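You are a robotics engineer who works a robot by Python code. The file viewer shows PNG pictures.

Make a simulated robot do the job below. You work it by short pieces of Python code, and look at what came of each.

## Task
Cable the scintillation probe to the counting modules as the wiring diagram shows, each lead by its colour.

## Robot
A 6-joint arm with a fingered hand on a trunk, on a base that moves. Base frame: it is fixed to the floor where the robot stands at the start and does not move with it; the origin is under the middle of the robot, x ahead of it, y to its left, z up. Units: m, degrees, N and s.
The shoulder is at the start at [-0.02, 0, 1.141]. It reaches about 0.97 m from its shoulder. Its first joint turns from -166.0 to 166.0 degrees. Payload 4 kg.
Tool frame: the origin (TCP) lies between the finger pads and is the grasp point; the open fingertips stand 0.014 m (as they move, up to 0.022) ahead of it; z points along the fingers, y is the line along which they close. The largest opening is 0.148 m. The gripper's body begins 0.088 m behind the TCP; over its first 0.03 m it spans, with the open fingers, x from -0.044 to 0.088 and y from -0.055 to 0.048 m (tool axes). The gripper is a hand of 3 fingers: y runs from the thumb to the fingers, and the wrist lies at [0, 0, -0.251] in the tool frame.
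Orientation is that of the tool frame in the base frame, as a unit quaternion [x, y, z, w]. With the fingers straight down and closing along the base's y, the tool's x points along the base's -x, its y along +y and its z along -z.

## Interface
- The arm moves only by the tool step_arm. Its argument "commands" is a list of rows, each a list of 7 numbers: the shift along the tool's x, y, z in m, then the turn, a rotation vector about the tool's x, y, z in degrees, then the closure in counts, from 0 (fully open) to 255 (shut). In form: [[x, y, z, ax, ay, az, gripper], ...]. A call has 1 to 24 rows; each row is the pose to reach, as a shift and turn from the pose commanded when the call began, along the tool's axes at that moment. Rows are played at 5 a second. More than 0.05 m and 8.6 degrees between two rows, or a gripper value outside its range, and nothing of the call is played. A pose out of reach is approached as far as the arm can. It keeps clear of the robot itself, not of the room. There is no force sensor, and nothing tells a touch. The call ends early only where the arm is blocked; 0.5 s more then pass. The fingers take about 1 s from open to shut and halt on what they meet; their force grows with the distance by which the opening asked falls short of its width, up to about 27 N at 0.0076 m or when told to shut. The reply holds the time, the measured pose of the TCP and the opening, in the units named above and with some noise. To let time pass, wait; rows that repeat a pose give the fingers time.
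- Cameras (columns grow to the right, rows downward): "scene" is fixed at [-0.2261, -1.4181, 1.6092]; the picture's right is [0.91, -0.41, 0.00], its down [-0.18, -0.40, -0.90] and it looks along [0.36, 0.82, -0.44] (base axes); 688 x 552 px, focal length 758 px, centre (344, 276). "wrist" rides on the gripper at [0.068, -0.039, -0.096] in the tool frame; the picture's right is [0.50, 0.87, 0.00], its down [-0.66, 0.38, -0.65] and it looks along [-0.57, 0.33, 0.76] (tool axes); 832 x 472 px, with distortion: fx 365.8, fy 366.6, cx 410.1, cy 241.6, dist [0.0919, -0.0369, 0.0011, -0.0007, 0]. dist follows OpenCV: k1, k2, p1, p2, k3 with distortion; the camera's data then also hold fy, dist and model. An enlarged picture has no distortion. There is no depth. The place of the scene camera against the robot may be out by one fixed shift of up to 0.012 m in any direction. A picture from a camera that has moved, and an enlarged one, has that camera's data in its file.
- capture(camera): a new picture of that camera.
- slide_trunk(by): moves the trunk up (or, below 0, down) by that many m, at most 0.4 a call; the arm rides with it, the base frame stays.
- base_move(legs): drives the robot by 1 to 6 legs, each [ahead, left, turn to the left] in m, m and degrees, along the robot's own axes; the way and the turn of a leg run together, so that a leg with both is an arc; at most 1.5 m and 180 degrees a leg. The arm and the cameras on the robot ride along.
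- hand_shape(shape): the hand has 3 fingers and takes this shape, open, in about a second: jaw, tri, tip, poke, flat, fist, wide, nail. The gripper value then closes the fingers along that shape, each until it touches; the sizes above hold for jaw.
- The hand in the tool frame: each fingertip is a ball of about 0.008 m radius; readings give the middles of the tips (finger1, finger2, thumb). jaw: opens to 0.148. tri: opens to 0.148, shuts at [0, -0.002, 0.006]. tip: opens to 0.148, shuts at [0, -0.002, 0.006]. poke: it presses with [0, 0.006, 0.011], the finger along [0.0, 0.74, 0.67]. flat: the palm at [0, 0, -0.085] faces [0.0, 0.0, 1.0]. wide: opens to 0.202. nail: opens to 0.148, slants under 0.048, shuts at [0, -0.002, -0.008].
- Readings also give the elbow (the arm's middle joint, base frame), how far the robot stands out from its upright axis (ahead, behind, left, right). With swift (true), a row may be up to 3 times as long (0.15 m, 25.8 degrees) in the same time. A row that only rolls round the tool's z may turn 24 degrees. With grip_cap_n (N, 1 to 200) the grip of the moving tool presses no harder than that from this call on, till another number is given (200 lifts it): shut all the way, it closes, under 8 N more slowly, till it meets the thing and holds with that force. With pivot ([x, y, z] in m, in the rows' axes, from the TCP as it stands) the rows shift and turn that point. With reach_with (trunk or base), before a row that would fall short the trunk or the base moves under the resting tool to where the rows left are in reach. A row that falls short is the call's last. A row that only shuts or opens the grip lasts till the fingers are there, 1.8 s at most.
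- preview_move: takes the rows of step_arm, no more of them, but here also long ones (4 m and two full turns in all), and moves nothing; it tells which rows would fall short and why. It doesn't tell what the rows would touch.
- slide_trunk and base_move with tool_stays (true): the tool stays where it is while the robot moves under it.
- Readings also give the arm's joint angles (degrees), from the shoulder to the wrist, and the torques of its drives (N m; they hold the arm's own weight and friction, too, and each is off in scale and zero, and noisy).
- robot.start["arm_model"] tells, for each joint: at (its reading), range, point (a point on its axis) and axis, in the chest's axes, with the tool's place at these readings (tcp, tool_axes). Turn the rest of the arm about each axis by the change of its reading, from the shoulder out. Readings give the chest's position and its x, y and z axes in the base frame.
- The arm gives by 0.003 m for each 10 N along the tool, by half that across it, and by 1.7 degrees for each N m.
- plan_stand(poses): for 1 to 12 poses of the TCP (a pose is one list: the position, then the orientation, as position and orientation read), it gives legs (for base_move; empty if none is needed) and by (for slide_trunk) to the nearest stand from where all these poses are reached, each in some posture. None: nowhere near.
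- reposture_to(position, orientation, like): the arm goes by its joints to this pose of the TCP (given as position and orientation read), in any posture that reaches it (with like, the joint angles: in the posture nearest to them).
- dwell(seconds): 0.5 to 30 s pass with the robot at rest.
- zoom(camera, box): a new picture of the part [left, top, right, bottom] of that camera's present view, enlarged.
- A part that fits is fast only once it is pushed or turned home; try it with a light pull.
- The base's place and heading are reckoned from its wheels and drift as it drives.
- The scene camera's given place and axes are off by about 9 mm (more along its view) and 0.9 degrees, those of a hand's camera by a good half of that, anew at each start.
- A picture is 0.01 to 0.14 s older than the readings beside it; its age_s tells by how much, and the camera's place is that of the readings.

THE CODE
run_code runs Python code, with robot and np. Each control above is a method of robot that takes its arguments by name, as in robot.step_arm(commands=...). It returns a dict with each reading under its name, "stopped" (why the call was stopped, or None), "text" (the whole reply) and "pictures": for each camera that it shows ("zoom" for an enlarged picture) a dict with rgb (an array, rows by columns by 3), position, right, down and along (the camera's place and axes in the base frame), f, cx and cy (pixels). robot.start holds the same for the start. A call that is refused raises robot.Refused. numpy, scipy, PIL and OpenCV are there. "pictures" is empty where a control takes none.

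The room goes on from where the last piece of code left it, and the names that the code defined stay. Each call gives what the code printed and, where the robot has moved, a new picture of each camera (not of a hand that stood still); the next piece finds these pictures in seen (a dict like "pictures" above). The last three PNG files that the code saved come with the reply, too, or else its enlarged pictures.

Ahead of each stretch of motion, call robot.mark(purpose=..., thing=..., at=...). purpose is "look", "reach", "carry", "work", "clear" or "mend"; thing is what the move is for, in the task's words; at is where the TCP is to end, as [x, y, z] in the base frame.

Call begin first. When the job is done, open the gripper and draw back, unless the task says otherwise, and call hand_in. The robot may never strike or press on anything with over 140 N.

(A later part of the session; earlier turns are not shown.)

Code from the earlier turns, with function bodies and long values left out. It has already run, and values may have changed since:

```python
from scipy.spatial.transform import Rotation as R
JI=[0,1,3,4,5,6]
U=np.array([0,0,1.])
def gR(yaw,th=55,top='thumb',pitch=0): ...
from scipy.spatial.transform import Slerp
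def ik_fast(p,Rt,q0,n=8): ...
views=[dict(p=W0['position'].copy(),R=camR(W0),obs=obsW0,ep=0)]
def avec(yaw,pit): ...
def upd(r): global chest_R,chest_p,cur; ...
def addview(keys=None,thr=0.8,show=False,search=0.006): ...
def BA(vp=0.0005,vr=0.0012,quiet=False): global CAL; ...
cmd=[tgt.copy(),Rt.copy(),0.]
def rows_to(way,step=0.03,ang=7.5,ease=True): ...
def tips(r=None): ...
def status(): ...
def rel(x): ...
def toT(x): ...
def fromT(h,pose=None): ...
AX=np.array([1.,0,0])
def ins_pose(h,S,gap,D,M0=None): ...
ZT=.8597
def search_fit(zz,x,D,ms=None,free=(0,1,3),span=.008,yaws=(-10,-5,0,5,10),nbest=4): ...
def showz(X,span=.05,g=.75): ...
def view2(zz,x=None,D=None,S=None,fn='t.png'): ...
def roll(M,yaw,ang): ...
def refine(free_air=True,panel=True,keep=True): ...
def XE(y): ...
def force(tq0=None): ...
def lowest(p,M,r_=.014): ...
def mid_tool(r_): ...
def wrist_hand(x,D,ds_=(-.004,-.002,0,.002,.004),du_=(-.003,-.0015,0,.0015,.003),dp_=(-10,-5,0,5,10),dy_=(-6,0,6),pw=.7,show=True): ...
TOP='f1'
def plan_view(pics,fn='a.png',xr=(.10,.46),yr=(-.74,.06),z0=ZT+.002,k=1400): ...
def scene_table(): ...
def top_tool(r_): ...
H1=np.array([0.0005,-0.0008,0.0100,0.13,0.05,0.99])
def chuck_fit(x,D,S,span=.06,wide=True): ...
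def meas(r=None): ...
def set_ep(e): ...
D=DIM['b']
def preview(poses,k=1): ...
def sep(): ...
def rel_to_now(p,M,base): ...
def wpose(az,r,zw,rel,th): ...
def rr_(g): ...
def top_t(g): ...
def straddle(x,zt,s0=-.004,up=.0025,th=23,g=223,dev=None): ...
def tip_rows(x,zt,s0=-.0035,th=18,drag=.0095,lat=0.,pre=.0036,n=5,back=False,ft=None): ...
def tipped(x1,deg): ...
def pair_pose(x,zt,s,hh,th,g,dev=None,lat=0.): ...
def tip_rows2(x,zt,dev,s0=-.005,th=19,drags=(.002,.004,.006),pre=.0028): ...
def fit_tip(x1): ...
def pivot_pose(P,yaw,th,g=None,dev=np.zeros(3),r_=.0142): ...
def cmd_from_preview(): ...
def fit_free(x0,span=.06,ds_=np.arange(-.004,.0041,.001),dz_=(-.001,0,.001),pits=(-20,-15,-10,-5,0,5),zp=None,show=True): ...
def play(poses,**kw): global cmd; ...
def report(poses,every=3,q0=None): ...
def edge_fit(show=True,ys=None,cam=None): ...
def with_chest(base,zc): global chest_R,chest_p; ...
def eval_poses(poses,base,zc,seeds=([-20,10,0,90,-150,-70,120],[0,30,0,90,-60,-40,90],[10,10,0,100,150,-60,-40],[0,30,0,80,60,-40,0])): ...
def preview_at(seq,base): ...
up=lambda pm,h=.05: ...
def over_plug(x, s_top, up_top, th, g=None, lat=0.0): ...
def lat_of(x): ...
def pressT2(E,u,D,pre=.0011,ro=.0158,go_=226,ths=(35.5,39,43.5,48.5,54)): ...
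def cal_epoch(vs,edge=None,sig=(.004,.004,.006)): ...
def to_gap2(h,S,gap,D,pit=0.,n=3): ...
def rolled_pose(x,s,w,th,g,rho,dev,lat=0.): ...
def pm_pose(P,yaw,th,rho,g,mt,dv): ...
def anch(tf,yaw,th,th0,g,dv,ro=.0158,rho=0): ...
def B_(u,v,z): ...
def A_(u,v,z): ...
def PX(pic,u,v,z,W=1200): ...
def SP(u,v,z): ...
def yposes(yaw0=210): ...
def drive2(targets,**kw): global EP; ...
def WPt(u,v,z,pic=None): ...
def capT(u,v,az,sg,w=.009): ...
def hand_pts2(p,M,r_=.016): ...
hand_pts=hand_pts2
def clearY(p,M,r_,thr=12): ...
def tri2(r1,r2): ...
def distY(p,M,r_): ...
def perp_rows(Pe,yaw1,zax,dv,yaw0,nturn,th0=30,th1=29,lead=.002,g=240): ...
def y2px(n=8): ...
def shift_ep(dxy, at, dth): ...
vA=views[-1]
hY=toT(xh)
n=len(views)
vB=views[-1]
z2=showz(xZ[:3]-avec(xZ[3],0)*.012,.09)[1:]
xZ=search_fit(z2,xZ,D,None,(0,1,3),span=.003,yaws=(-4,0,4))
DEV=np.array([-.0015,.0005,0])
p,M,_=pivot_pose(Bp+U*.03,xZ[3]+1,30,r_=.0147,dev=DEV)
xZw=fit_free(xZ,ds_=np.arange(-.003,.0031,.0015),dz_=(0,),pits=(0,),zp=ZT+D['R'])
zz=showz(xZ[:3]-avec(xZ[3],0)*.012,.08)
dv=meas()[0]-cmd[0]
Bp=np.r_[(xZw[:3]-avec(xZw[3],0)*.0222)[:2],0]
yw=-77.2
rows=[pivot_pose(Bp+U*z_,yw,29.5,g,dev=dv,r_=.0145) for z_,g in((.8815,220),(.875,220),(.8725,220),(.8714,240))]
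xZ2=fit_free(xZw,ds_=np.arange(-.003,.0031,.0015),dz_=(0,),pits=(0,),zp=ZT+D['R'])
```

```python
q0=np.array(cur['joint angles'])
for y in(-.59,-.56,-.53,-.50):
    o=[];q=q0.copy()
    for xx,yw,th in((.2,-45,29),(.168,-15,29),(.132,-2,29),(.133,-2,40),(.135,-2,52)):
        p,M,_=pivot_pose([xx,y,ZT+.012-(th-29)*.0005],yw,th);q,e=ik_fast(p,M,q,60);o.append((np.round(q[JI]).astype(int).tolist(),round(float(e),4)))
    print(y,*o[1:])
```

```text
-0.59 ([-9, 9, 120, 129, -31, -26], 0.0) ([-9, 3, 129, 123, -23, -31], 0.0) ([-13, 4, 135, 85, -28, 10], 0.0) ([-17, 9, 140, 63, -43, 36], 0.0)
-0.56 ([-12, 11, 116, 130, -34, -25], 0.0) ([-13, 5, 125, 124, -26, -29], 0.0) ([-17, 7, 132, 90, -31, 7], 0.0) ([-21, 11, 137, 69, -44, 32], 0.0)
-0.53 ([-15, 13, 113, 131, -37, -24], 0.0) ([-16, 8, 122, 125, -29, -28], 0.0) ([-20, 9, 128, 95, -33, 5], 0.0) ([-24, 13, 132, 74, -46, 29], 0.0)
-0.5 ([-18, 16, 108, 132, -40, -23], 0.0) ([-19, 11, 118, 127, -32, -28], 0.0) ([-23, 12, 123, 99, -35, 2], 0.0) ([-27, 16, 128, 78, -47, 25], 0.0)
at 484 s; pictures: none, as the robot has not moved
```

```python
f=np.array(cur['fingertips']);mt=(f[1]+f[2])/2;dv=np.array([-.0018,.0006,.0002]);Pm=cmd[0]+dv+cmd[1]@mt;h0=toT(xZ2);print(Pm)
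P1=np.array([.170,-.555,Pm[2]+.0007]);rows=[];n=10
for i in range(1,n+1):
    u=i/n;v=u-.5*np.sin(2*np.pi*u)/(2*np.pi);P=Pm+(P1-Pm)*v;P[2]=P1[2];rows.append(pm_pose(P,-77.2+(77.2-14)*(u-.2*np.sin(2*np.pi*u)/(2*np.pi)),29.5,0,240,mt,dv))
report(rows,3);preview(rows)
robot.mark(purpose='carry',thing='yellow lead, free plug',at=rows[-1][0].tolist())
play(rows,grip_cap_n=3.5);status();print(sep())
xZ3=fit_free(fromT(h0)*[1,1,0,1,0]+[0,0,ZT+D['R'],0,0],ds_=np.arange(-.003,.0031,.0015),dz_=(0,),pits=(-4,0,4),zp=ZT+D['R']);lat_of(xZ3);o=edge_fit()
zz=showz(xZ3[:3]-avec(xZ3[3],0)*.02,.09);view2(zz,xZ3,D)
```

```text
[ 0.2356 -0.6041  0.8703]
0 [ 0.237 -0.611  0.868] [ -6.  27.  87. 148. -67.   2.] 0.0 {}
3 [ 0.22  -0.595  0.868] [ -9.  21.  98. 141. -56.  -6.] 0.0 {}
6 [ 0.195 -0.572  0.868] [-12.  15. 109. 134. -44. -15.] 0.0 {}
9 [ 0.181 -0.558  0.868] [-12.  11. 116. 129. -34. -25.] 0.0 {}
10 every row is in reach
fingertips at the last pose, as now bent (base frame): [[0.153, -0.581, 0.882], [0.133, -0.588, 0.871], [0.14, -0.564, 0.871]]
t 486.6 p [ 0.179  -0.5585  0.8678] err mm [-2.3 -0.4  0.1] deg [-0.13 -0.14  0.12] w 0.0113 stopped None
dev mm [-2.3 -0.4  0.1] deg [-0.13 -0.14  0.12] w 0.0113 tq [-0.4, -10.79, 0.0, -6.4, -0.28, -0.15, -0.06]
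 r [10.7 13.6 14.1] z [-9.  -7.4 -7.6] world [[0.1838, -0.5593, 0.8809], [0.1669, -0.5677, 0.8709], [0.1721, -0.5444, 0.8708]]
23.86
0.212 [  0.191   -0.5593   0.8669 -14.2949  -5.7814]
0.211 [  0.1915  -0.5602   0.8656 -12.005   -3.1379]
0.211 [  0.1915  -0.5602   0.8656 -11.985   -3.1019]
   s -8.3 up 13.2 lat -1.9 | s -21.5 up 1.6 lat -14.1 | s -22.2 up 1.7 lat 9.8  theta 35.4 yaw 0.4
  s -8.3 dist 13.3 up 13.2
  s -21.5 dist 14.2 up 1.8
  s -22.2 dist 9.9 up 1.6
lateral: top -1.7 pair mid -2.1
[[-0.704, -0.781], [-0.699, -0.633], [-0.694, -0.62], [-0.689, -0.595], [-0.684, -0.609], [-0.679, -0.6], [-0.674, -0.576], [-0.669, -0.594], [-0.664, -0.602], [-0.659, -0.589], [-0.654, -0.439], [-0.649, -0.449], [-0.644, -0.429], [-0.639, -0.42], [-0.634, -0.45], [-0.629, -0.42], [-0.624, -0.411], [-0.619, -0.371], [-0.614, -0.368], [-0.609, -0.386], [-0.604, -0.405], [-0.499, -0.009], [-0.494, -0.018], [-0.489, 0.021], [-0.484, 0.016], [-0.479, 0.031], [-0.474, 0.007]]
at 487 s; pictures: scene, wrist, t.png
```

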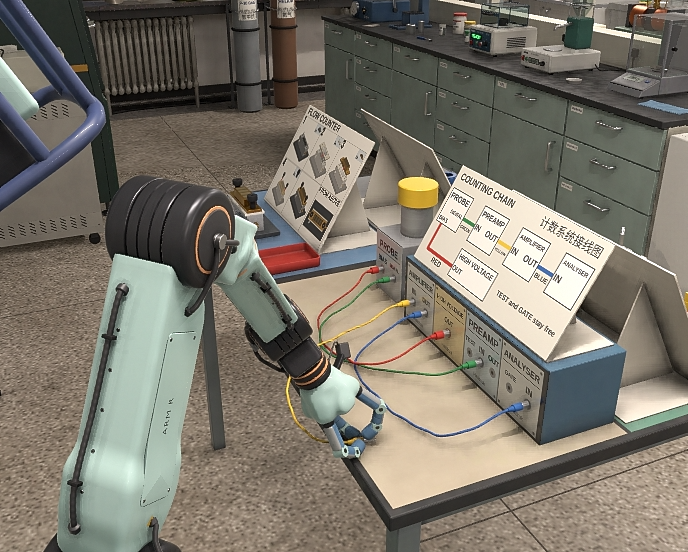

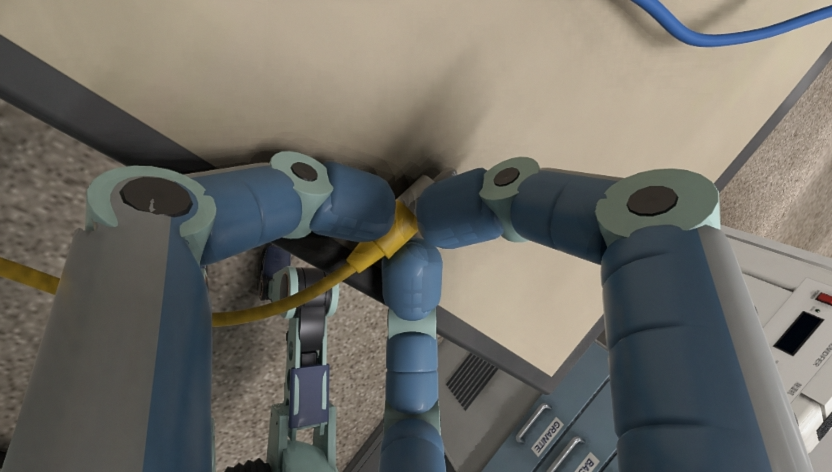

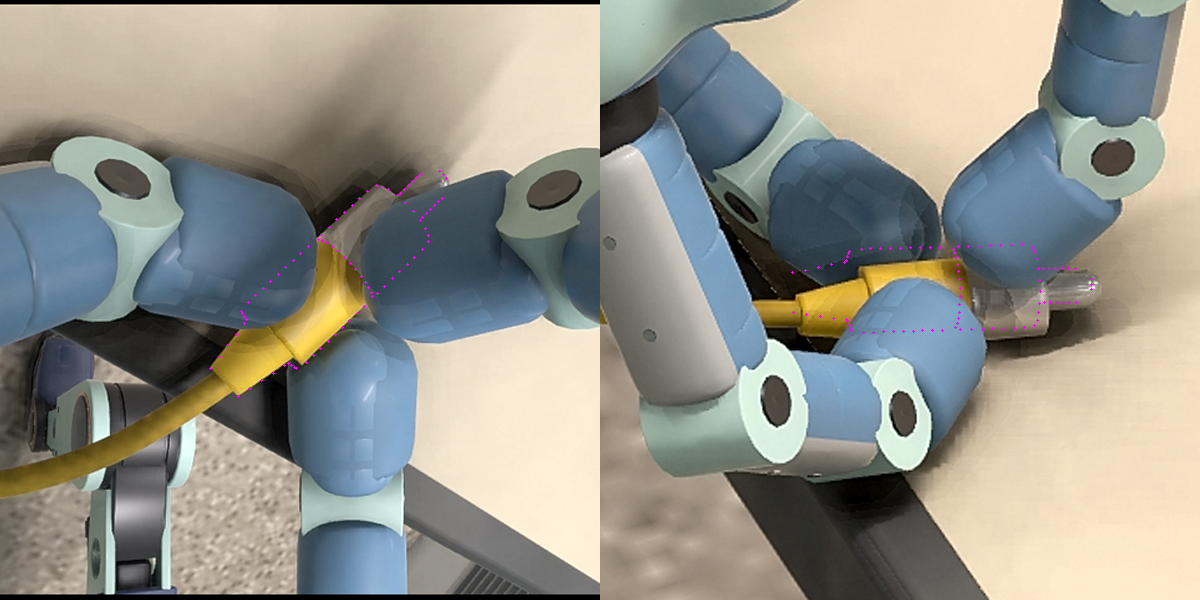

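```python
dv=np.array([-.0022,0,.0001]);Pe=np.array([XE(-.552)-.0002,-.552])
rows=perp_rows(Pe,-1,.8651,dv,-14,3,th0=29.5)
for i,dz in zip(range(3,7),(.0002,.0006,.0012,.0018)):rows[i]=(rows[i][0]+U*dz+AX*.0006*(i>3),rows[i][1],rows[i][2])
for r_ in rows:print(np.round(r_[0],4),np.round(r_[0]+dv+r_[1]@top_tool(.0107 if r_[2]>230 else .0158),4),np.round(r_[0]+dv+r_[1]@mid_tool(.0139 if r_[2]>230 else .0158),4))
report(rows,2);preview(rows)
```

```text
[ 0.1757 -0.5569  0.8676] [ 0.1785 -0.5578  0.8806] [ 0.1634 -0.5552  0.8717]
[ 0.1673 -0.5548  0.8676] [ 0.1702 -0.5553  0.8805] [ 0.1549 -0.5539  0.8717]
[ 0.156  -0.5523  0.8676] [ 0.1589 -0.5524  0.8805] [ 0.1436 -0.5521  0.8717]
[ 0.1489 -0.5521  0.8674] [ 0.1518 -0.5522  0.8803] [ 0.1365 -0.552   0.8715]
[ 0.1442 -0.5521  0.8666] [ 0.1472 -0.5521  0.8795] [ 0.1318 -0.5519  0.8707]
[ 0.1424 -0.552   0.8654] [ 0.1453 -0.5521  0.8783] [ 0.13   -0.5518  0.8695]
[ 0.1424 -0.552   0.8644] [ 0.1453 -0.5521  0.8773] [ 0.13   -0.5518  0.8685]
[ 0.1425 -0.5519  0.8618] [ 0.1499 -0.5521  0.8772] [ 0.1292 -0.5517  0.8655]
[ 0.1428 -0.5519  0.8614] [ 0.1496 -0.5521  0.8772] [ 0.1295 -0.5517  0.8646]
[ 0.1435 -0.5519  0.8608] [ 0.1491 -0.5521  0.8772] [ 0.1299 -0.5517  0.8633]
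[ 0.1443 -0.5519  0.8602] [ 0.1485 -0.552   0.8772] [ 0.1306 -0.5517  0.8617]
[ 0.1452 -0.5519  0.8597] [ 0.1479 -0.552   0.8772] [ 0.1314 -0.5517  0.8602]
[ 0.1459 -0.552   0.8594] [ 0.1474 -0.552   0.8772] [ 0.1321 -0.5518  0.859 ]
[ 0.1464 -0.552   0.8593] [ 0.1471 -0.552   0.8772] [ 0.1326 -0.5518  0.8584]
0 [ 0.176 -0.557  0.868] [-12.  10. 118. 128. -31. -28.] 0.0 {}
2 [ 0.156 -0.552  0.868] [-12.   7. 123. 126. -26. -32.] 0.0 {}
4 [ 0.144 -0.552  0.867] [-14.   6. 124. 124. -26. -30.] 0.0 {}
6 [ 0.142 -0.552  0.864] [-14.   6. 125. 123. -26. -29.] 0.0 {}
8 [ 0.143 -0.552  0.861] [-15.   7. 126. 114. -26. -19.] 0.0 {}
10 [ 0.144 -0.552  0.86 ] [-18.   8. 131.  88. -31.   9.] 0.0 {}
12 [ 0.146 -0.552  0.859] [-21.  10. 135.  71. -41.  28.] 0.0 {}
13 [ 0.146 -0.552  0.859] [-22.  11. 136.  68. -44.  32.] 0.0 {}
14 every row is in reach
fingertips at the last pose, as now bent (base frame): [[0.111, -0.571, 0.874], [0.1, -0.583, 0.859], [0.102, -0.558, 0.858]]
at 487 s; pictures: scene, wrist
```

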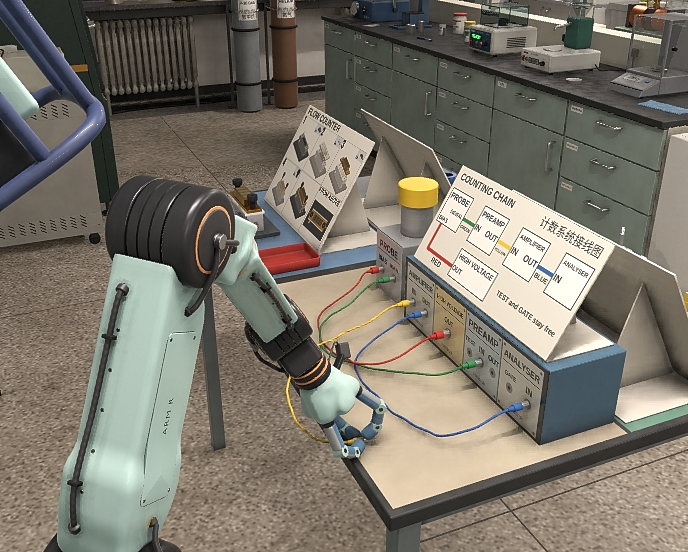

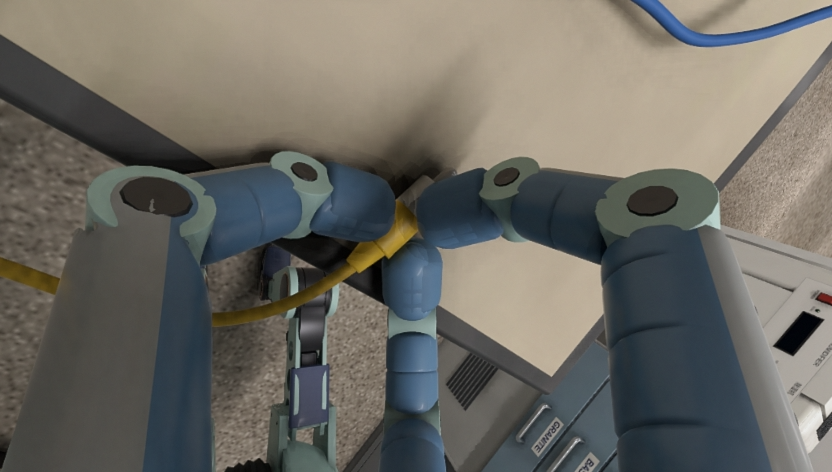

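```python
for i in(4,5,6):rows[i]=(rows[i][0]+AX*.0006,rows[i][1],rows[i][2])
robot.mark(purpose='reach',thing='yellow lead, free plug',at=rows[-1][0].tolist())
play(rows,grip_cap_n=3.8);status();print(sep())
T=tips();x0=np.array([T[0][0]+.005,T[0][1],.866,-6,0])
xf=fit_free(x0,ds_=np.arange(-.004,.0061,.002),dz_=(-.001,0,.001),pits=(-5,0,5,10));lat_of(xf)
zz=showz(xf[:3]-avec(xf[3],0)*.014,.07);view2(zz,xf,D)
```

```text
t 489.9 p [ 0.1438 -0.5534  0.8608] err mm [-2.6 -1.5  1.5] deg [ 0.07  0.09 -0.06] w 0.0161 stopped None
dev mm [-2.6 -1.5  1.5] deg [ 0.07  0.09 -0.06] w 0.0161 tq [-0.28, -7.68, -0.01, -3.08, -0.12, 0.17, 0.0]
 r [21.6 16.1 16.2] z [-4.5 -7.9 -8.3] world [[0.1535, -0.5544, 0.8806], [0.1324, -0.5673, 0.8594], [0.132, -0.5396, 0.859]]
27.65
0.254 [ 0.1545 -0.552   0.8669 -5.1676 -0.0219]
0.254 [ 0.1546 -0.5521  0.8668 -5.0143  0.1108]
0.254 [ 0.1546 -0.552   0.8669 -5.0842  0.1138]
   s -0.8 up 13.6 lat -3.3 | s -20.7 up -8.4 lat -16.8 | s -23.5 up -7.3 lat 10.7  theta 51.9 yaw 4.1
  s -0.8 dist 14.0 up 13.7
  s -20.7 dist 18.7 up -7.4
  s -23.5 dist 13.0 up -7.9
lateral: top -2.5 pair mid -3.4
at 490 s; pictures: scene, wrist, t.png
```

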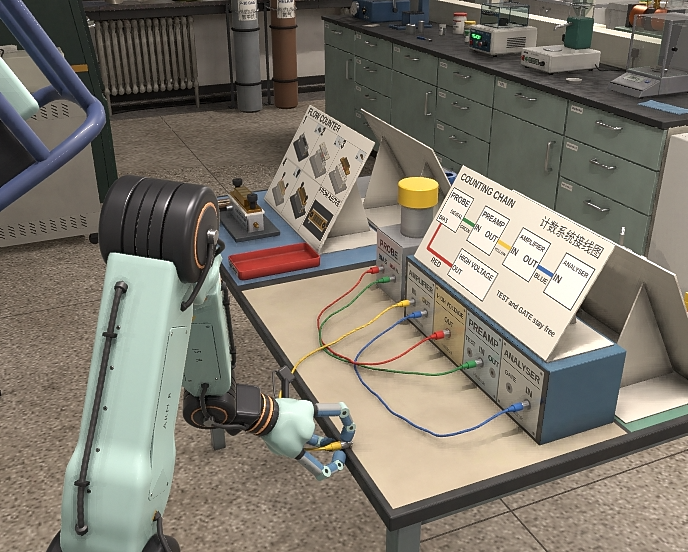

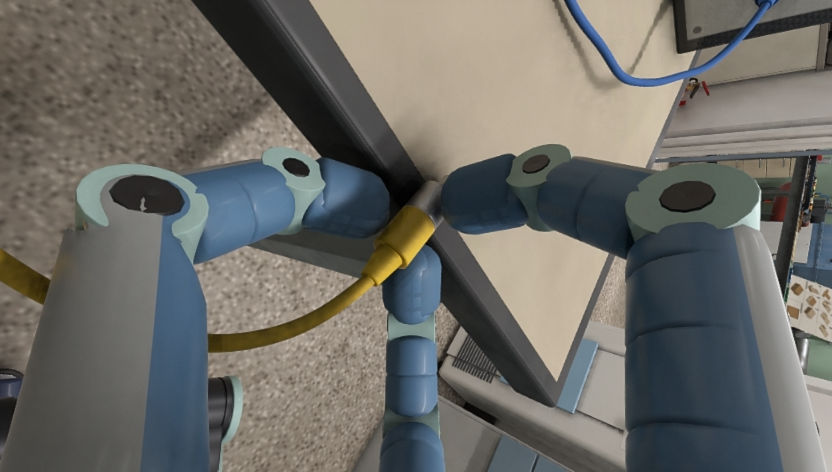

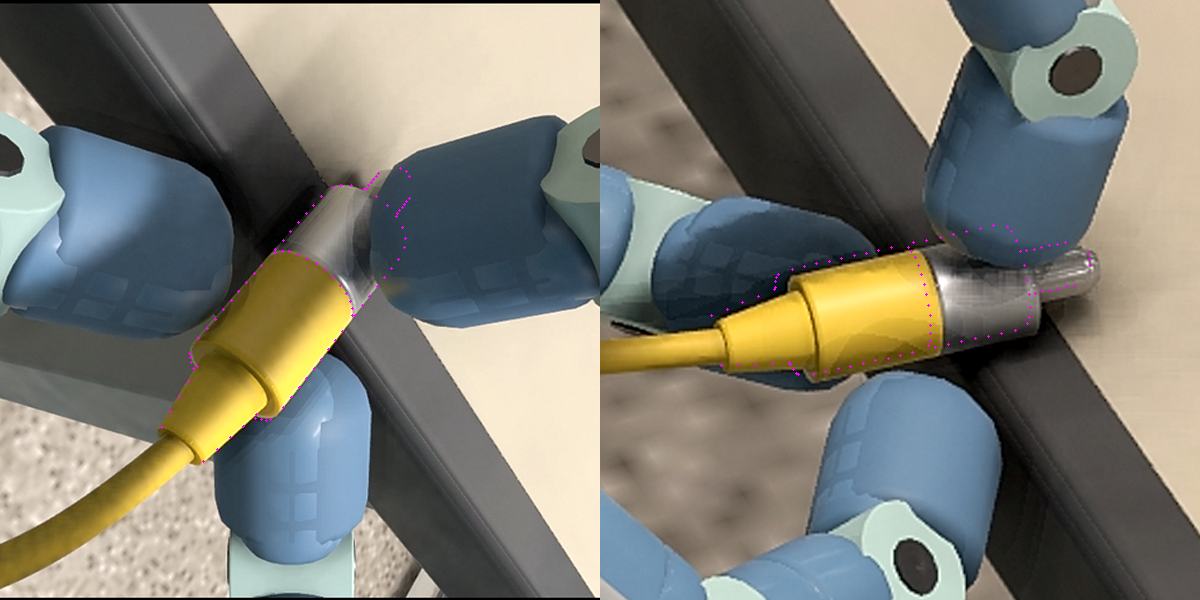

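```python
p0,M0,_=cmd
rows=[(p0,M0,255),(p0+[0,0,.005],M0,255),(p0+[0,0,.012],M0,255),(p0+[0.003,0,.026],M0,255)]
robot.mark(purpose='carry',thing='yellow lead, free plug',at=rows[-1][0].tolist())
play(rows,grip_cap_n=8);status();print(sep())
xg=wrist_hand(fromT(H1+[0,0,.001,0,0,0]),D,dp_=(-15,-10,-5,0,5,10),dy_=(-12,-6,0,6,12));rel(xg)
plan_view([scene_table()],xr=(.08,.46),yr=(-.74,-.04),k=1600,fn='b.png')
```

```text
t 492.3 p [ 0.1471 -0.5504  0.8843] err mm [-2.3  1.6 -1. ] deg [-0.01  0.25 -0.05] w 0.0107 stopped None
dev mm [-2.3  1.6 -1. ] deg [-0.01  0.25 -0.05] w 0.0107 tq [0.09, -8.88, -0.05, -5.27, -0.34, -0.74, -0.09]
 r [13.9 10.9 12.3] z [-10.3  -8.8  -8.2] world [[0.1476, -0.5505, 0.9016], [0.1372, -0.5601, 0.8862], [0.1376, -0.539, 0.8853]]
21.13
in hand [  0.1566  -0.5509   0.8831  -7.1534 -25.5565] score 0.205
   s -16.1 up 12.8 lat -1.6 | s -17.7 up -5.8 lat -11.2 | s -19.3 up -6.1 lat 9.9  theta 77.4 yaw 5.5
  s -16.1 dist 12.9 up 11.6
  s -17.7 dist 12.6 up -4.6
  s -19.3 dist 11.6 up -6.1
at 492 s; pictures: scene, wrist, a.png, b.png
```

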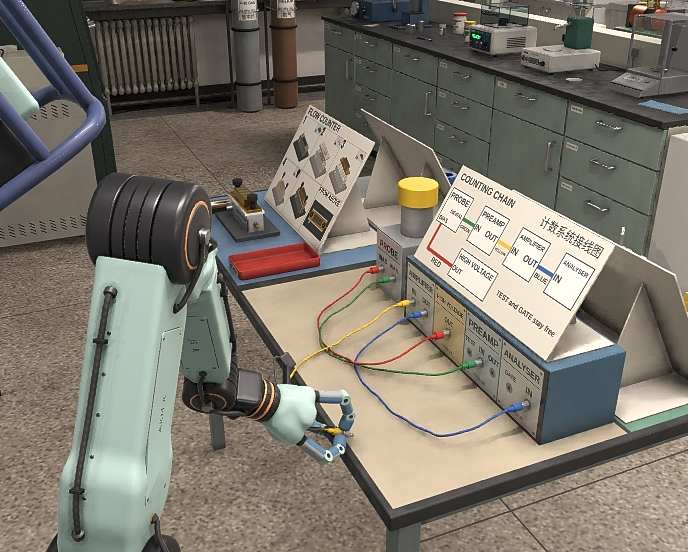

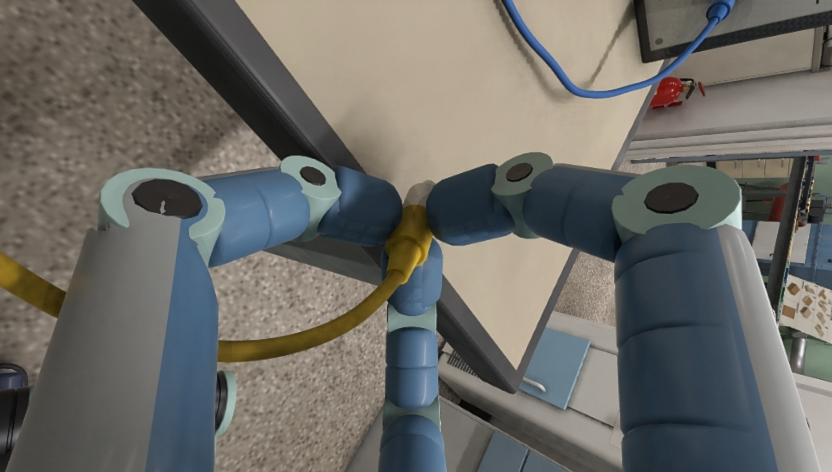

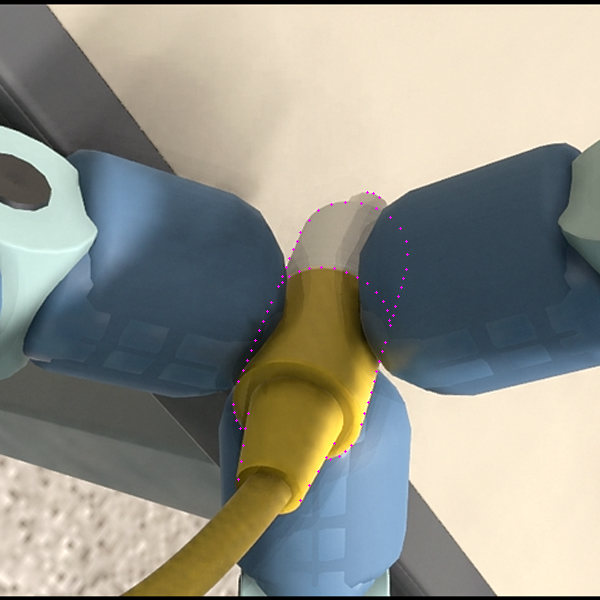

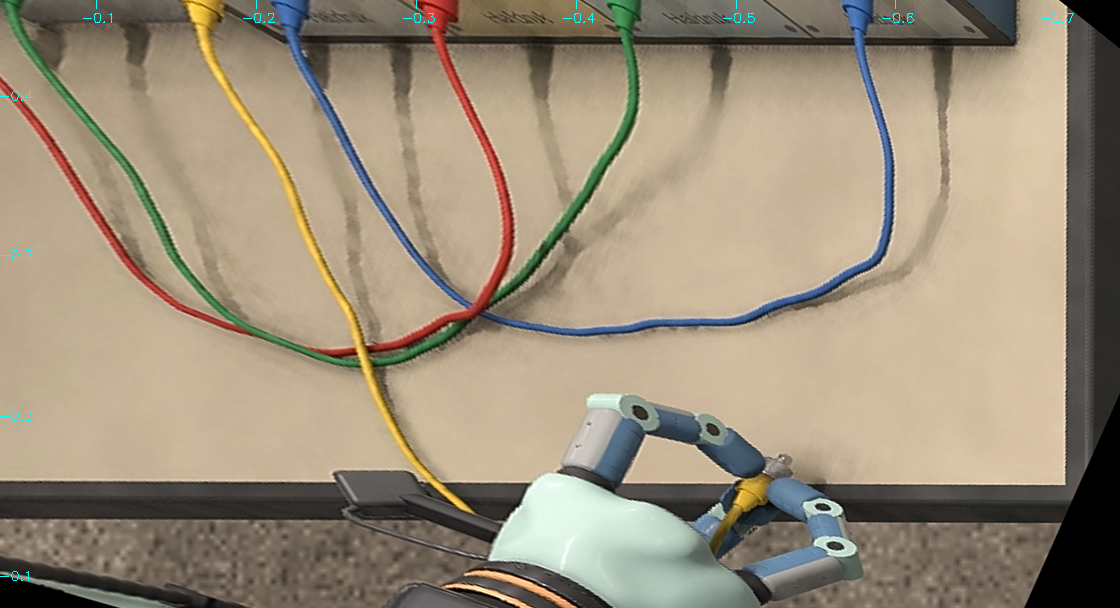

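```python
hZ=toT(xg);S=np.array(CAL['F']['pre_out']);DEV=np.array([-.002,.0005,0])
hP=np.r_[hZ[:3]*.5+hY[:3]*.5,hZ[3:]*.3+hY[3:]*.7];hP[3:]/=np.linalg.norm(hP[3:])
p,M=ins_pose(hP,S,.02,D,roll(gR(0,80,'f1'),0,-9));p=p-DEV
Mm=Slerp([0,1],R.from_matrix([cmd[1],M]))(.45).as_matrix()
rows=rows_to([(np.array([.215,-.546,.93]),Mm,255),(p+[-.06,-.002,.009],M,255),(p,M,255)],step=.028)
def distG(p,M,r_=.0115):
    o={}
    for k_,v in hand_pts(p+DEV,M,r_).items():
        G=np.array(CAL['F']['pre_in']);d=min(np.linalg.norm(c-G-AX*np.clip((c-G)[0],-.0375,0))-rr-(.0061 if (c-G)[0]>-.03 else .0044) for c,rr in v)
        if d<.015:o[k_]=round(d*1e3,1)
    return o
report(rows,2);preview(rows);print([min(lowest(*r_[:2]).values()) for r_ in rows],lowest(p,M));print([distG(p+AX*d,M) for d in(0,.015,.029)],distG(p+AX*.029,M,.017),distG(p+AX*.029,M,.021))
```

```text
0 [ 0.166 -0.55   0.903] [-21.   8. 134.  71. -45.  25.] 0.0 {}
2 [ 0.204 -0.547  0.928] [-19.  10. 131.  63. -51.  27.] 0.0 {}
4 [ 0.251 -0.543  0.929] [-15.  16. 127.  53. -57.  31.] 0.0 {}
6 [ 0.304 -0.54   0.924] [-11.  24. 120.  44. -62.  34.] 0.0 {}
8 [ 0.352 -0.538  0.919] [ -7.  30. 113.  38. -64.  34.] 0.0 {}
10 [ 0.395 -0.537  0.912] [ -4.  34. 105.  37. -60.  33.] 0.0 {}
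11 every row is in reach
fingertips at the last pose, as now bent (base frame): [[0.353, -0.566, 0.927], [0.351, -0.578, 0.91], [0.353, -0.559, 0.905]]
[25, 38, 45, 42, 37, 31, 24, 18, 15, 11, 8] {'f1tip': 59, 'f1k1': 80, 'f1mid': 91, 'f1k2': 100, 'f1prox': 81, 'f2tip': 35, 'f2k1': 29, 'f2mid': 28, 'f2k2': 22, 'f2prox': 27, 'thtip': 28, 'thk1': 20, 'thmid': 16, 'thk2': 8, 'thprox': 13, 'cam': 75, 'palm': 20, 'neck': 34, 'wrist': 21}
[{'thtip': np.float64(13.1), 'thk1': np.float64(13.5)}, {'thtip': np.float64(10.0), 'thk1': np.float64(7.4)}, {'thtip': np.float64(8.3), 'thk1': np.float64(5.6), 'thmid': np.float64(11.0)}] {'thtip': np.float64(7.8), 'thk1': np.float64(7.4), 'thmid': np.float64(13.7)} {'thtip': np.float64(8.2), 'thk1': np.float64(9.3)}
at 492 s; pictures: scene, wrist
```

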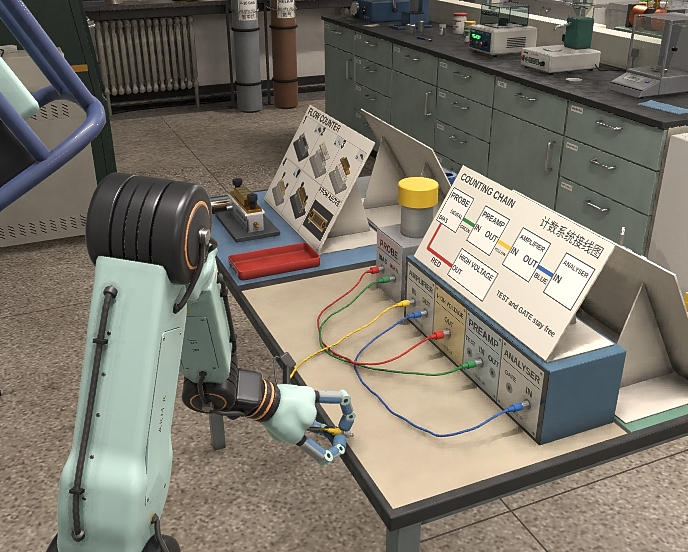

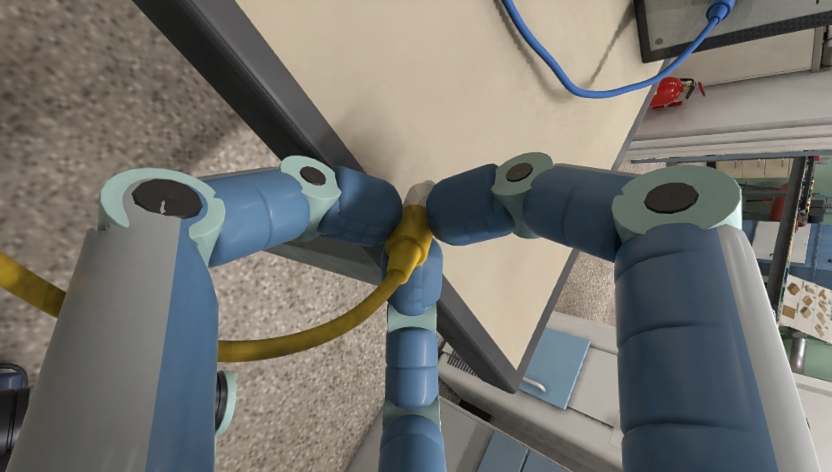

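```python
p,M=ins_pose(hP,S,.02,D,roll(gR(0,80,'f1'),0,-8));p=p-DEV
Mm=Slerp([0,1],R.from_matrix([cmd[1],M]))(.45).as_matrix()
rows=rows_to([(np.array([.215,-.546,.93]),Mm,255),(p+[-.06,-.002,.009],M,255),(p+U*.001,M,255)],step=.028)
robot.mark(purpose='carry',thing='yellow lead, free plug to PREAMP OUT',at=rows[-1][0].tolist())
play(rows,grip_cap_n=15);refine(free_air=False,keep=False);status()
xh,zz=chuck_fit(fromT(hP),D,S,span=.08)
```

```text
t 495.1 p [ 0.3934 -0.5366  0.9124] err mm [-1.9  0.1 -0.8] deg [-0.16  0.12  0.01] w 0.0076 stopped None
view ['pre_out', 's_pre_tr', 's_an_tl']
corr mm [ 0.05  0.34 -0.19] deg [-0.03  0.02  0.01] rms 0.068 dev [-1.8  0.4 -1. ]
dev mm [-1.8  0.4 -1. ] deg [-0.19  0.14  0.02] w 0.0076 tq [0.28, -14.94, 0.1, -5.58, -0.37, -1.19, 0.0]
 r [14.6  9.2 10.7] z [-8.9 -8.1 -9.2] world [[0.3862, -0.5348, 0.9277], [0.3853, -0.5452, 0.9105], [0.3835, -0.5279, 0.9068]]
fit [ 0.4041 -0.5353  0.9134  1.57   -2.7516] 0.172
   s -18.5 up 13.4 lat -0.9 | s -18.9 up -5.1 lat -8.7 | s -20.0 up -6.4 lat 9.0  theta 86.4 yaw -0.2
  angles f1-f2 116 f2-th 114 th-f1 129
tip - socket mm [-18.13   0.71  -1.44] yaw,pitch [ 1.6 -2.8]
at 495 s; pictures: scene, wrist, t.png
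```

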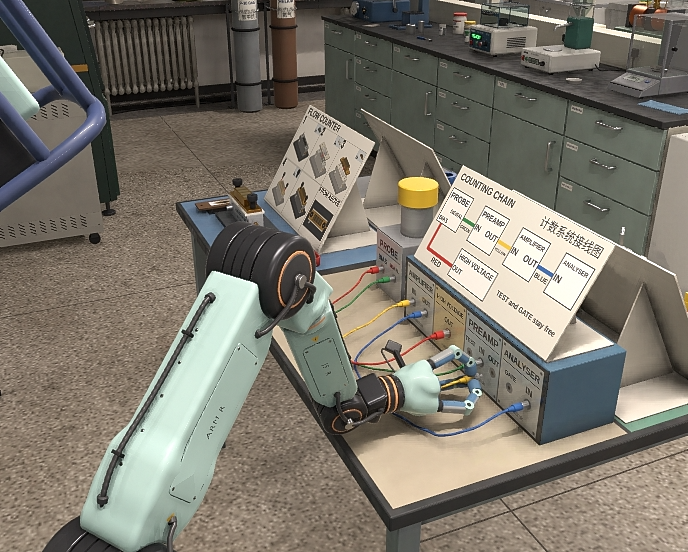

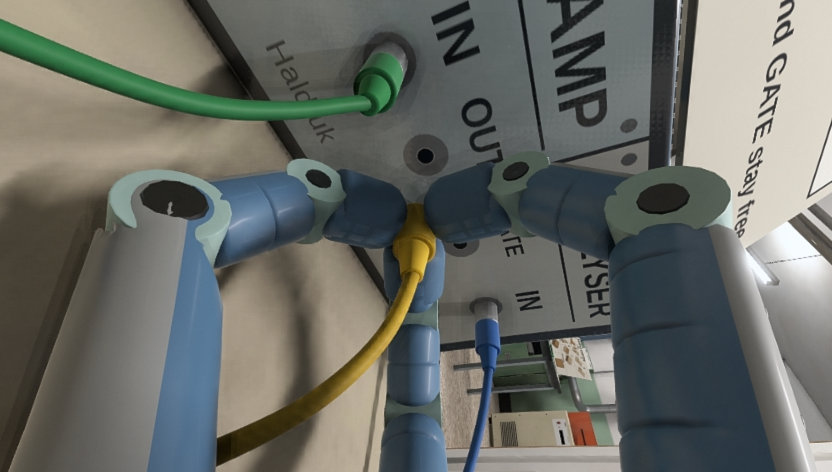

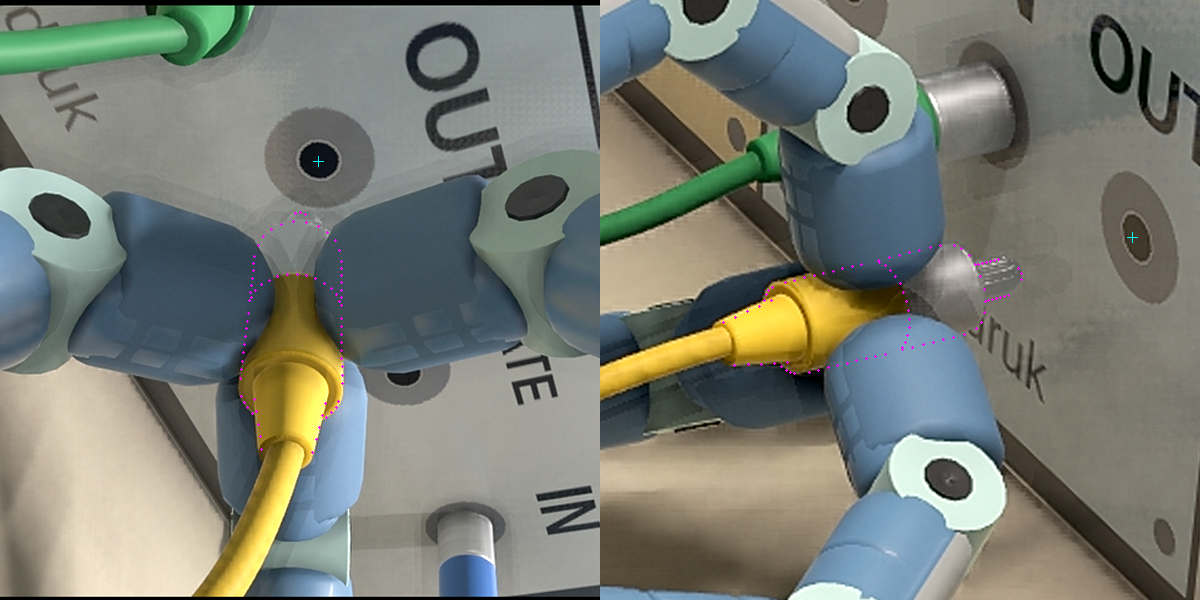

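```python
hZ=toT(xh);rows=to_gap2(hZ,S,.003,D,pit=-2.3,n=3);print(lowest(*rows[-1][:2]),distG(rows[-1][0]+AX*.012,rows[-1][1]))
robot.mark(purpose='carry',thing='yellow lead, free plug to PREAMP OUT',at=rows[-1][0].tolist())
play(rows,grip_cap_n=15);refine(free_air=False,keep=False);status()
xh,zz=chuck_fit(fromT(hZ),D,S,wide=True)
```

```text
{'f1tip': 62, 'f1k1': 82, 'f1mid': 93, 'f1k2': 102, 'f1prox': 82, 'f2tip': 36, 'f2k1': 31, 'f2mid': 29, 'f2k2': 23, 'f2prox': 28, 'thtip': 30, 'thk1': 23, 'thmid': 18, 'thk2': 10, 'thprox': 16, 'cam': 77, 'palm': 21, 'neck': 35, 'wrist': 22} {'thtip': np.float64(6.4), 'thk1': np.float64(3.0), 'thmid': np.float64(8.4)}
t 496.2 p [ 0.4073 -0.5373  0.9135] err mm [-3.1 -0.5 -1. ] deg [ 0.3   0.14 -0.04] w 0.0069 stopped None
view ['gate', 's_pre_tr', 's_an_bl']
corr mm [1.13 0.98 0.21] deg [-0.07  0.03  0.  ] rms 0.05 dev [-2.   0.4 -0.7]
dev mm [-2.   0.4 -0.7] deg [ 0.22  0.17 -0.03] w 0.0069 tq [0.49, -15.29, 0.14, -6.09, -0.35, -1.1, -0.1]
 r [14.1  9.2 11.1] z [-8.2 -8.1 -8.2] world [[0.4017, -0.534, 0.9284], [0.4, -0.5451, 0.912], [0.3998, -0.5272, 0.9082]]
fit [ 0.4193 -0.5356  0.9153 -0.1898 -1.3092] 0.195
   s -17.8 up 12.8 lat -0.1 | s -19.1 up -5.1 lat -8.9 | s -19.4 up -6.3 lat 9.3  theta 85.5 yaw 0.1
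  angles f1-f2 119 f2-th 116 th-f1 125
tip - socket mm [-2.92  0.07  0.71] yaw,pitch [-0.2 -1.3]
at 496 s; pictures: scene, wrist, t.png
```

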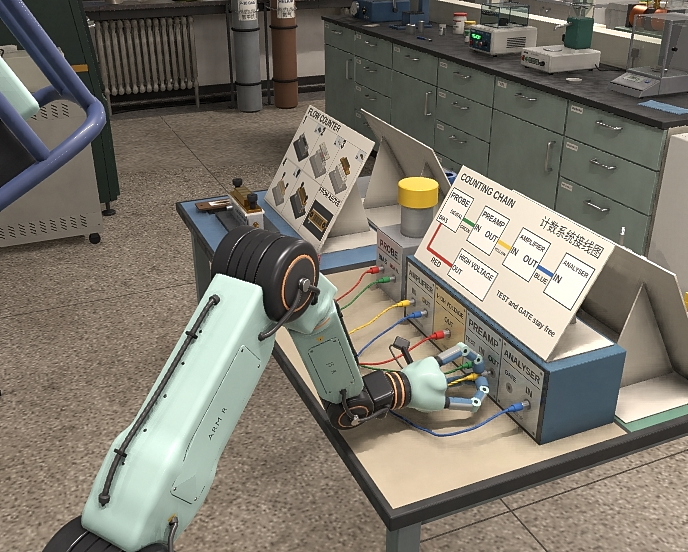

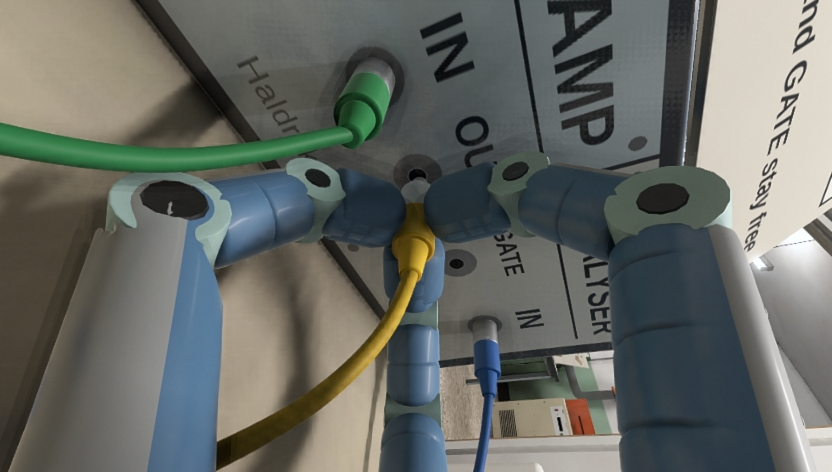

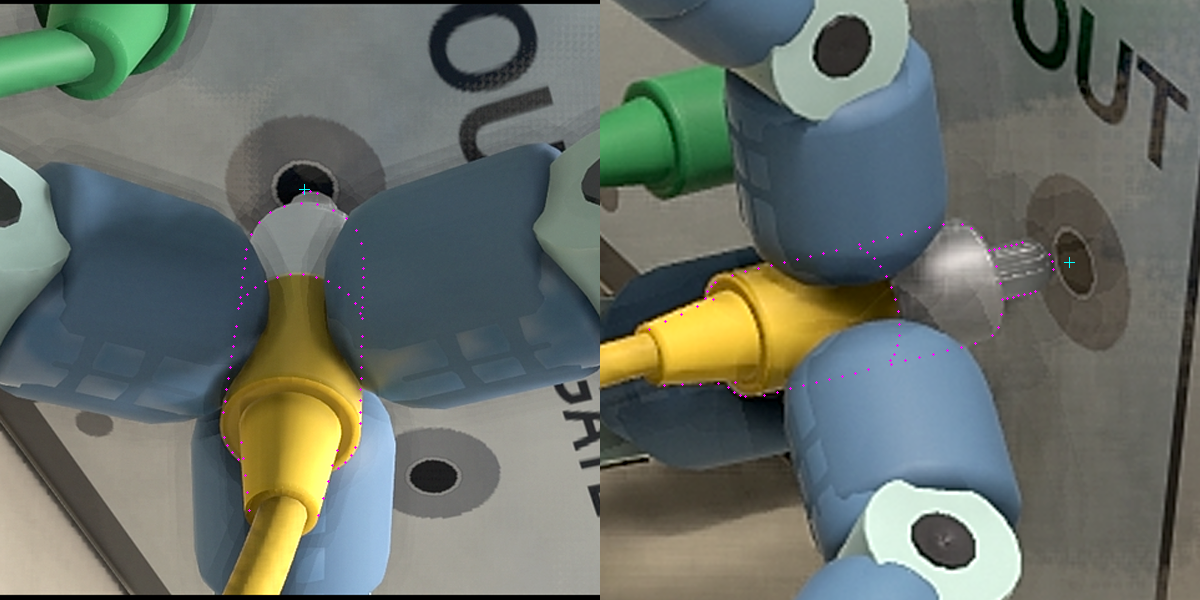

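```python
hZ=toT(xh);tq0=np.array(cur['joint torques']);p0,M0,_=cmd;c=np.array([0,-.0001,-.0006])
rows=[(p0+c+AX*d,M0,255) for d in(.0018,.0055,.009)]
robot.mark(purpose='work',thing='yellow lead, plug into PREAMP OUT',at=(p0+AX*.0195).tolist())
play(rows,grip_cap_n=15);refine(free_air=False,keep=False);status();force(tq0)
xh,zz=chuck_fit(fromT(hZ),D,S,wide=True)
```

```text
t 497.2 p [ 0.4157 -0.5362  0.9138] err mm [-3.7  0.7 -0.1] deg [ 0.16  0.15 -0.01] w 0.0073 stopped None
view ['gate', 's_pre_tr', 's_an_bl']
corr mm [-0.41 -0.24 -0.53] deg [-0.01  0.02 -0.01] rms 0.032 dev [-4.2  0.5 -0.7]
dev mm [-4.2  0.5 -0.7] deg [ 0.15  0.17 -0.02] w 0.0073 tq [1.85, -15.62, 0.14, -7.95, -0.52, -1.59, -0.02]
 r [13.6  9.2 10.8] z [-8.9 -8.1 -8.2] world [[0.4078, -0.5328, 0.9272], [0.4068, -0.5451, 0.9114], [0.4066, -0.5274, 0.908]]
force on world N [ 5.4 -0.2  0.9]
fit [ 0.4256 -0.5356  0.9144 -0.0909 -2.5403] 0.202
   s -18.4 up 12.3 lat 1.1 | s -18.6 up -5.1 lat -8.9 | s -18.7 up -6.0 lat 9.1  theta 86.7 yaw -0.1
  angles f1-f2 125 f2-th 117 th-f1 118
tip - socket mm [ 3.42  0.08 -0.44] yaw,pitch [-0.1 -2.5]
at 497 s; pictures: scene, wrist, t.png
```

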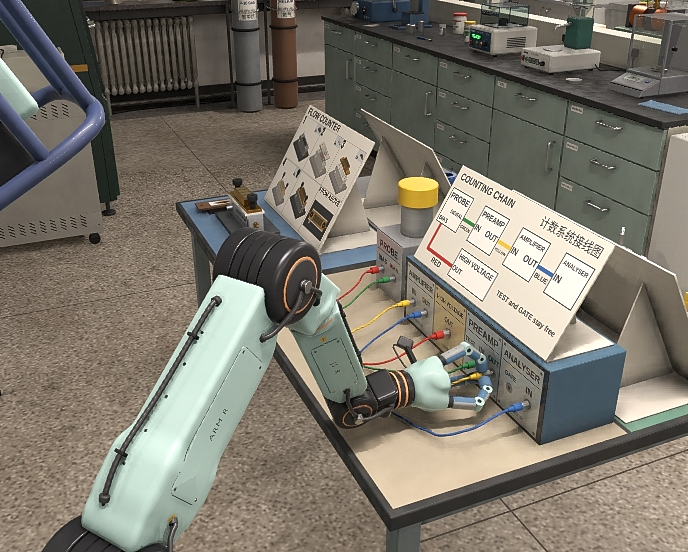

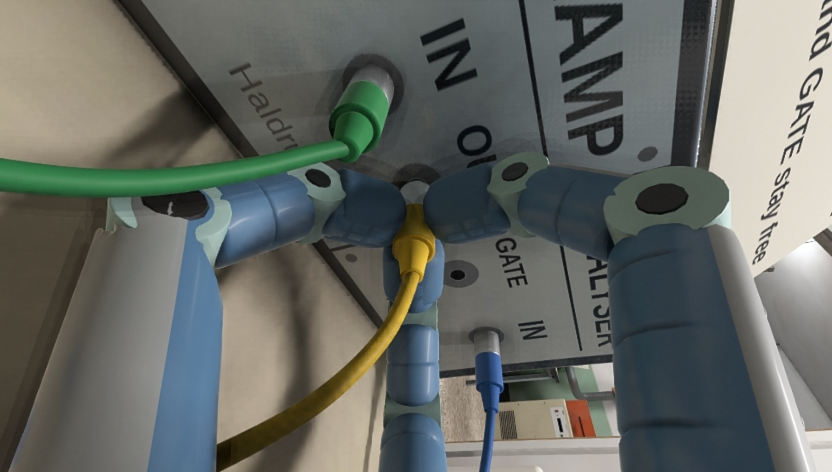

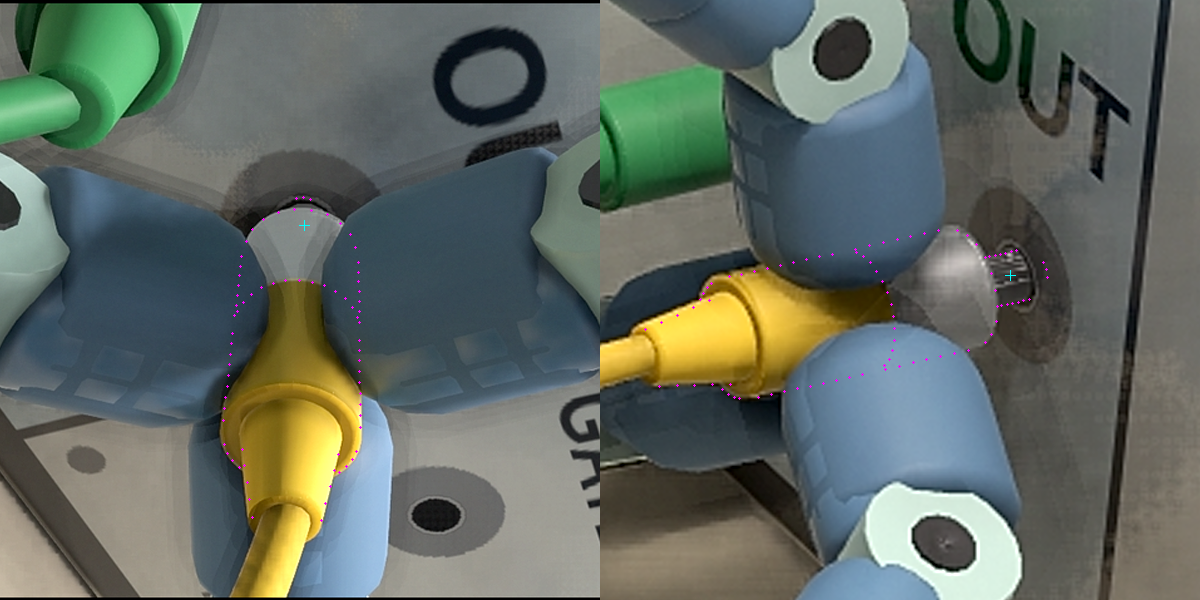

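```python
hZ=toT(xh);p0,M0,_=cmd;c=np.array([0,0,-.0004])
rows=[(p0+c*u+AX*.0108*u,M0,255) for u in(.3,.65,1)]
play(rows,grip_cap_n=15);refine(free_air=False,keep=False);status();force(tq0)
xh,zz=chuck_fit(fromT(hZ),D,S,wide=True)
```

```text
t 498.2 p [ 0.4223 -0.5366  0.9137] err mm [-7.9  0.3  0.2] deg [0.17 0.15 0.04] w 0.0076 stopped None
view ['gate', 's_pre_br', 's_an_bl']
corr mm [ 0.21  0.21 -0.49] deg [0.01 0.   0.  ] rms 0.018 dev [-7.7  0.6 -0.3]
dev mm [-7.7  0.6 -0.3] deg [0.18 0.15 0.04] w 0.0076 tq [4.32, -15.9, 0.01, -10.02, -0.69, -1.69, 0.0]
 r [14.1 10.2 10.8] z [-9.1 -9.5 -8.2] world [[0.4149, -0.5346, 0.928], [0.4127, -0.5462, 0.9118], [0.4138, -0.5273, 0.9079]]
force on world N [14.5 -0.4  0.5]
fit [ 0.4318 -0.5356  0.9145 -0.6593 -1.9755] 0.191
   s -17.3 up 12.9 lat -1.0 | s -18.8 up -4.9 lat -10.3 | s -17.8 up -6.0 lat 9.0  theta 86.2 yaw 0.6
  angles f1-f2 111 f2-th 121 th-f1 128
tip - socket mm [ 9.57  0.06 -0.21] yaw,pitch [-0.7 -2. ]
at 498 s; pictures: scene, wrist, t.png
```

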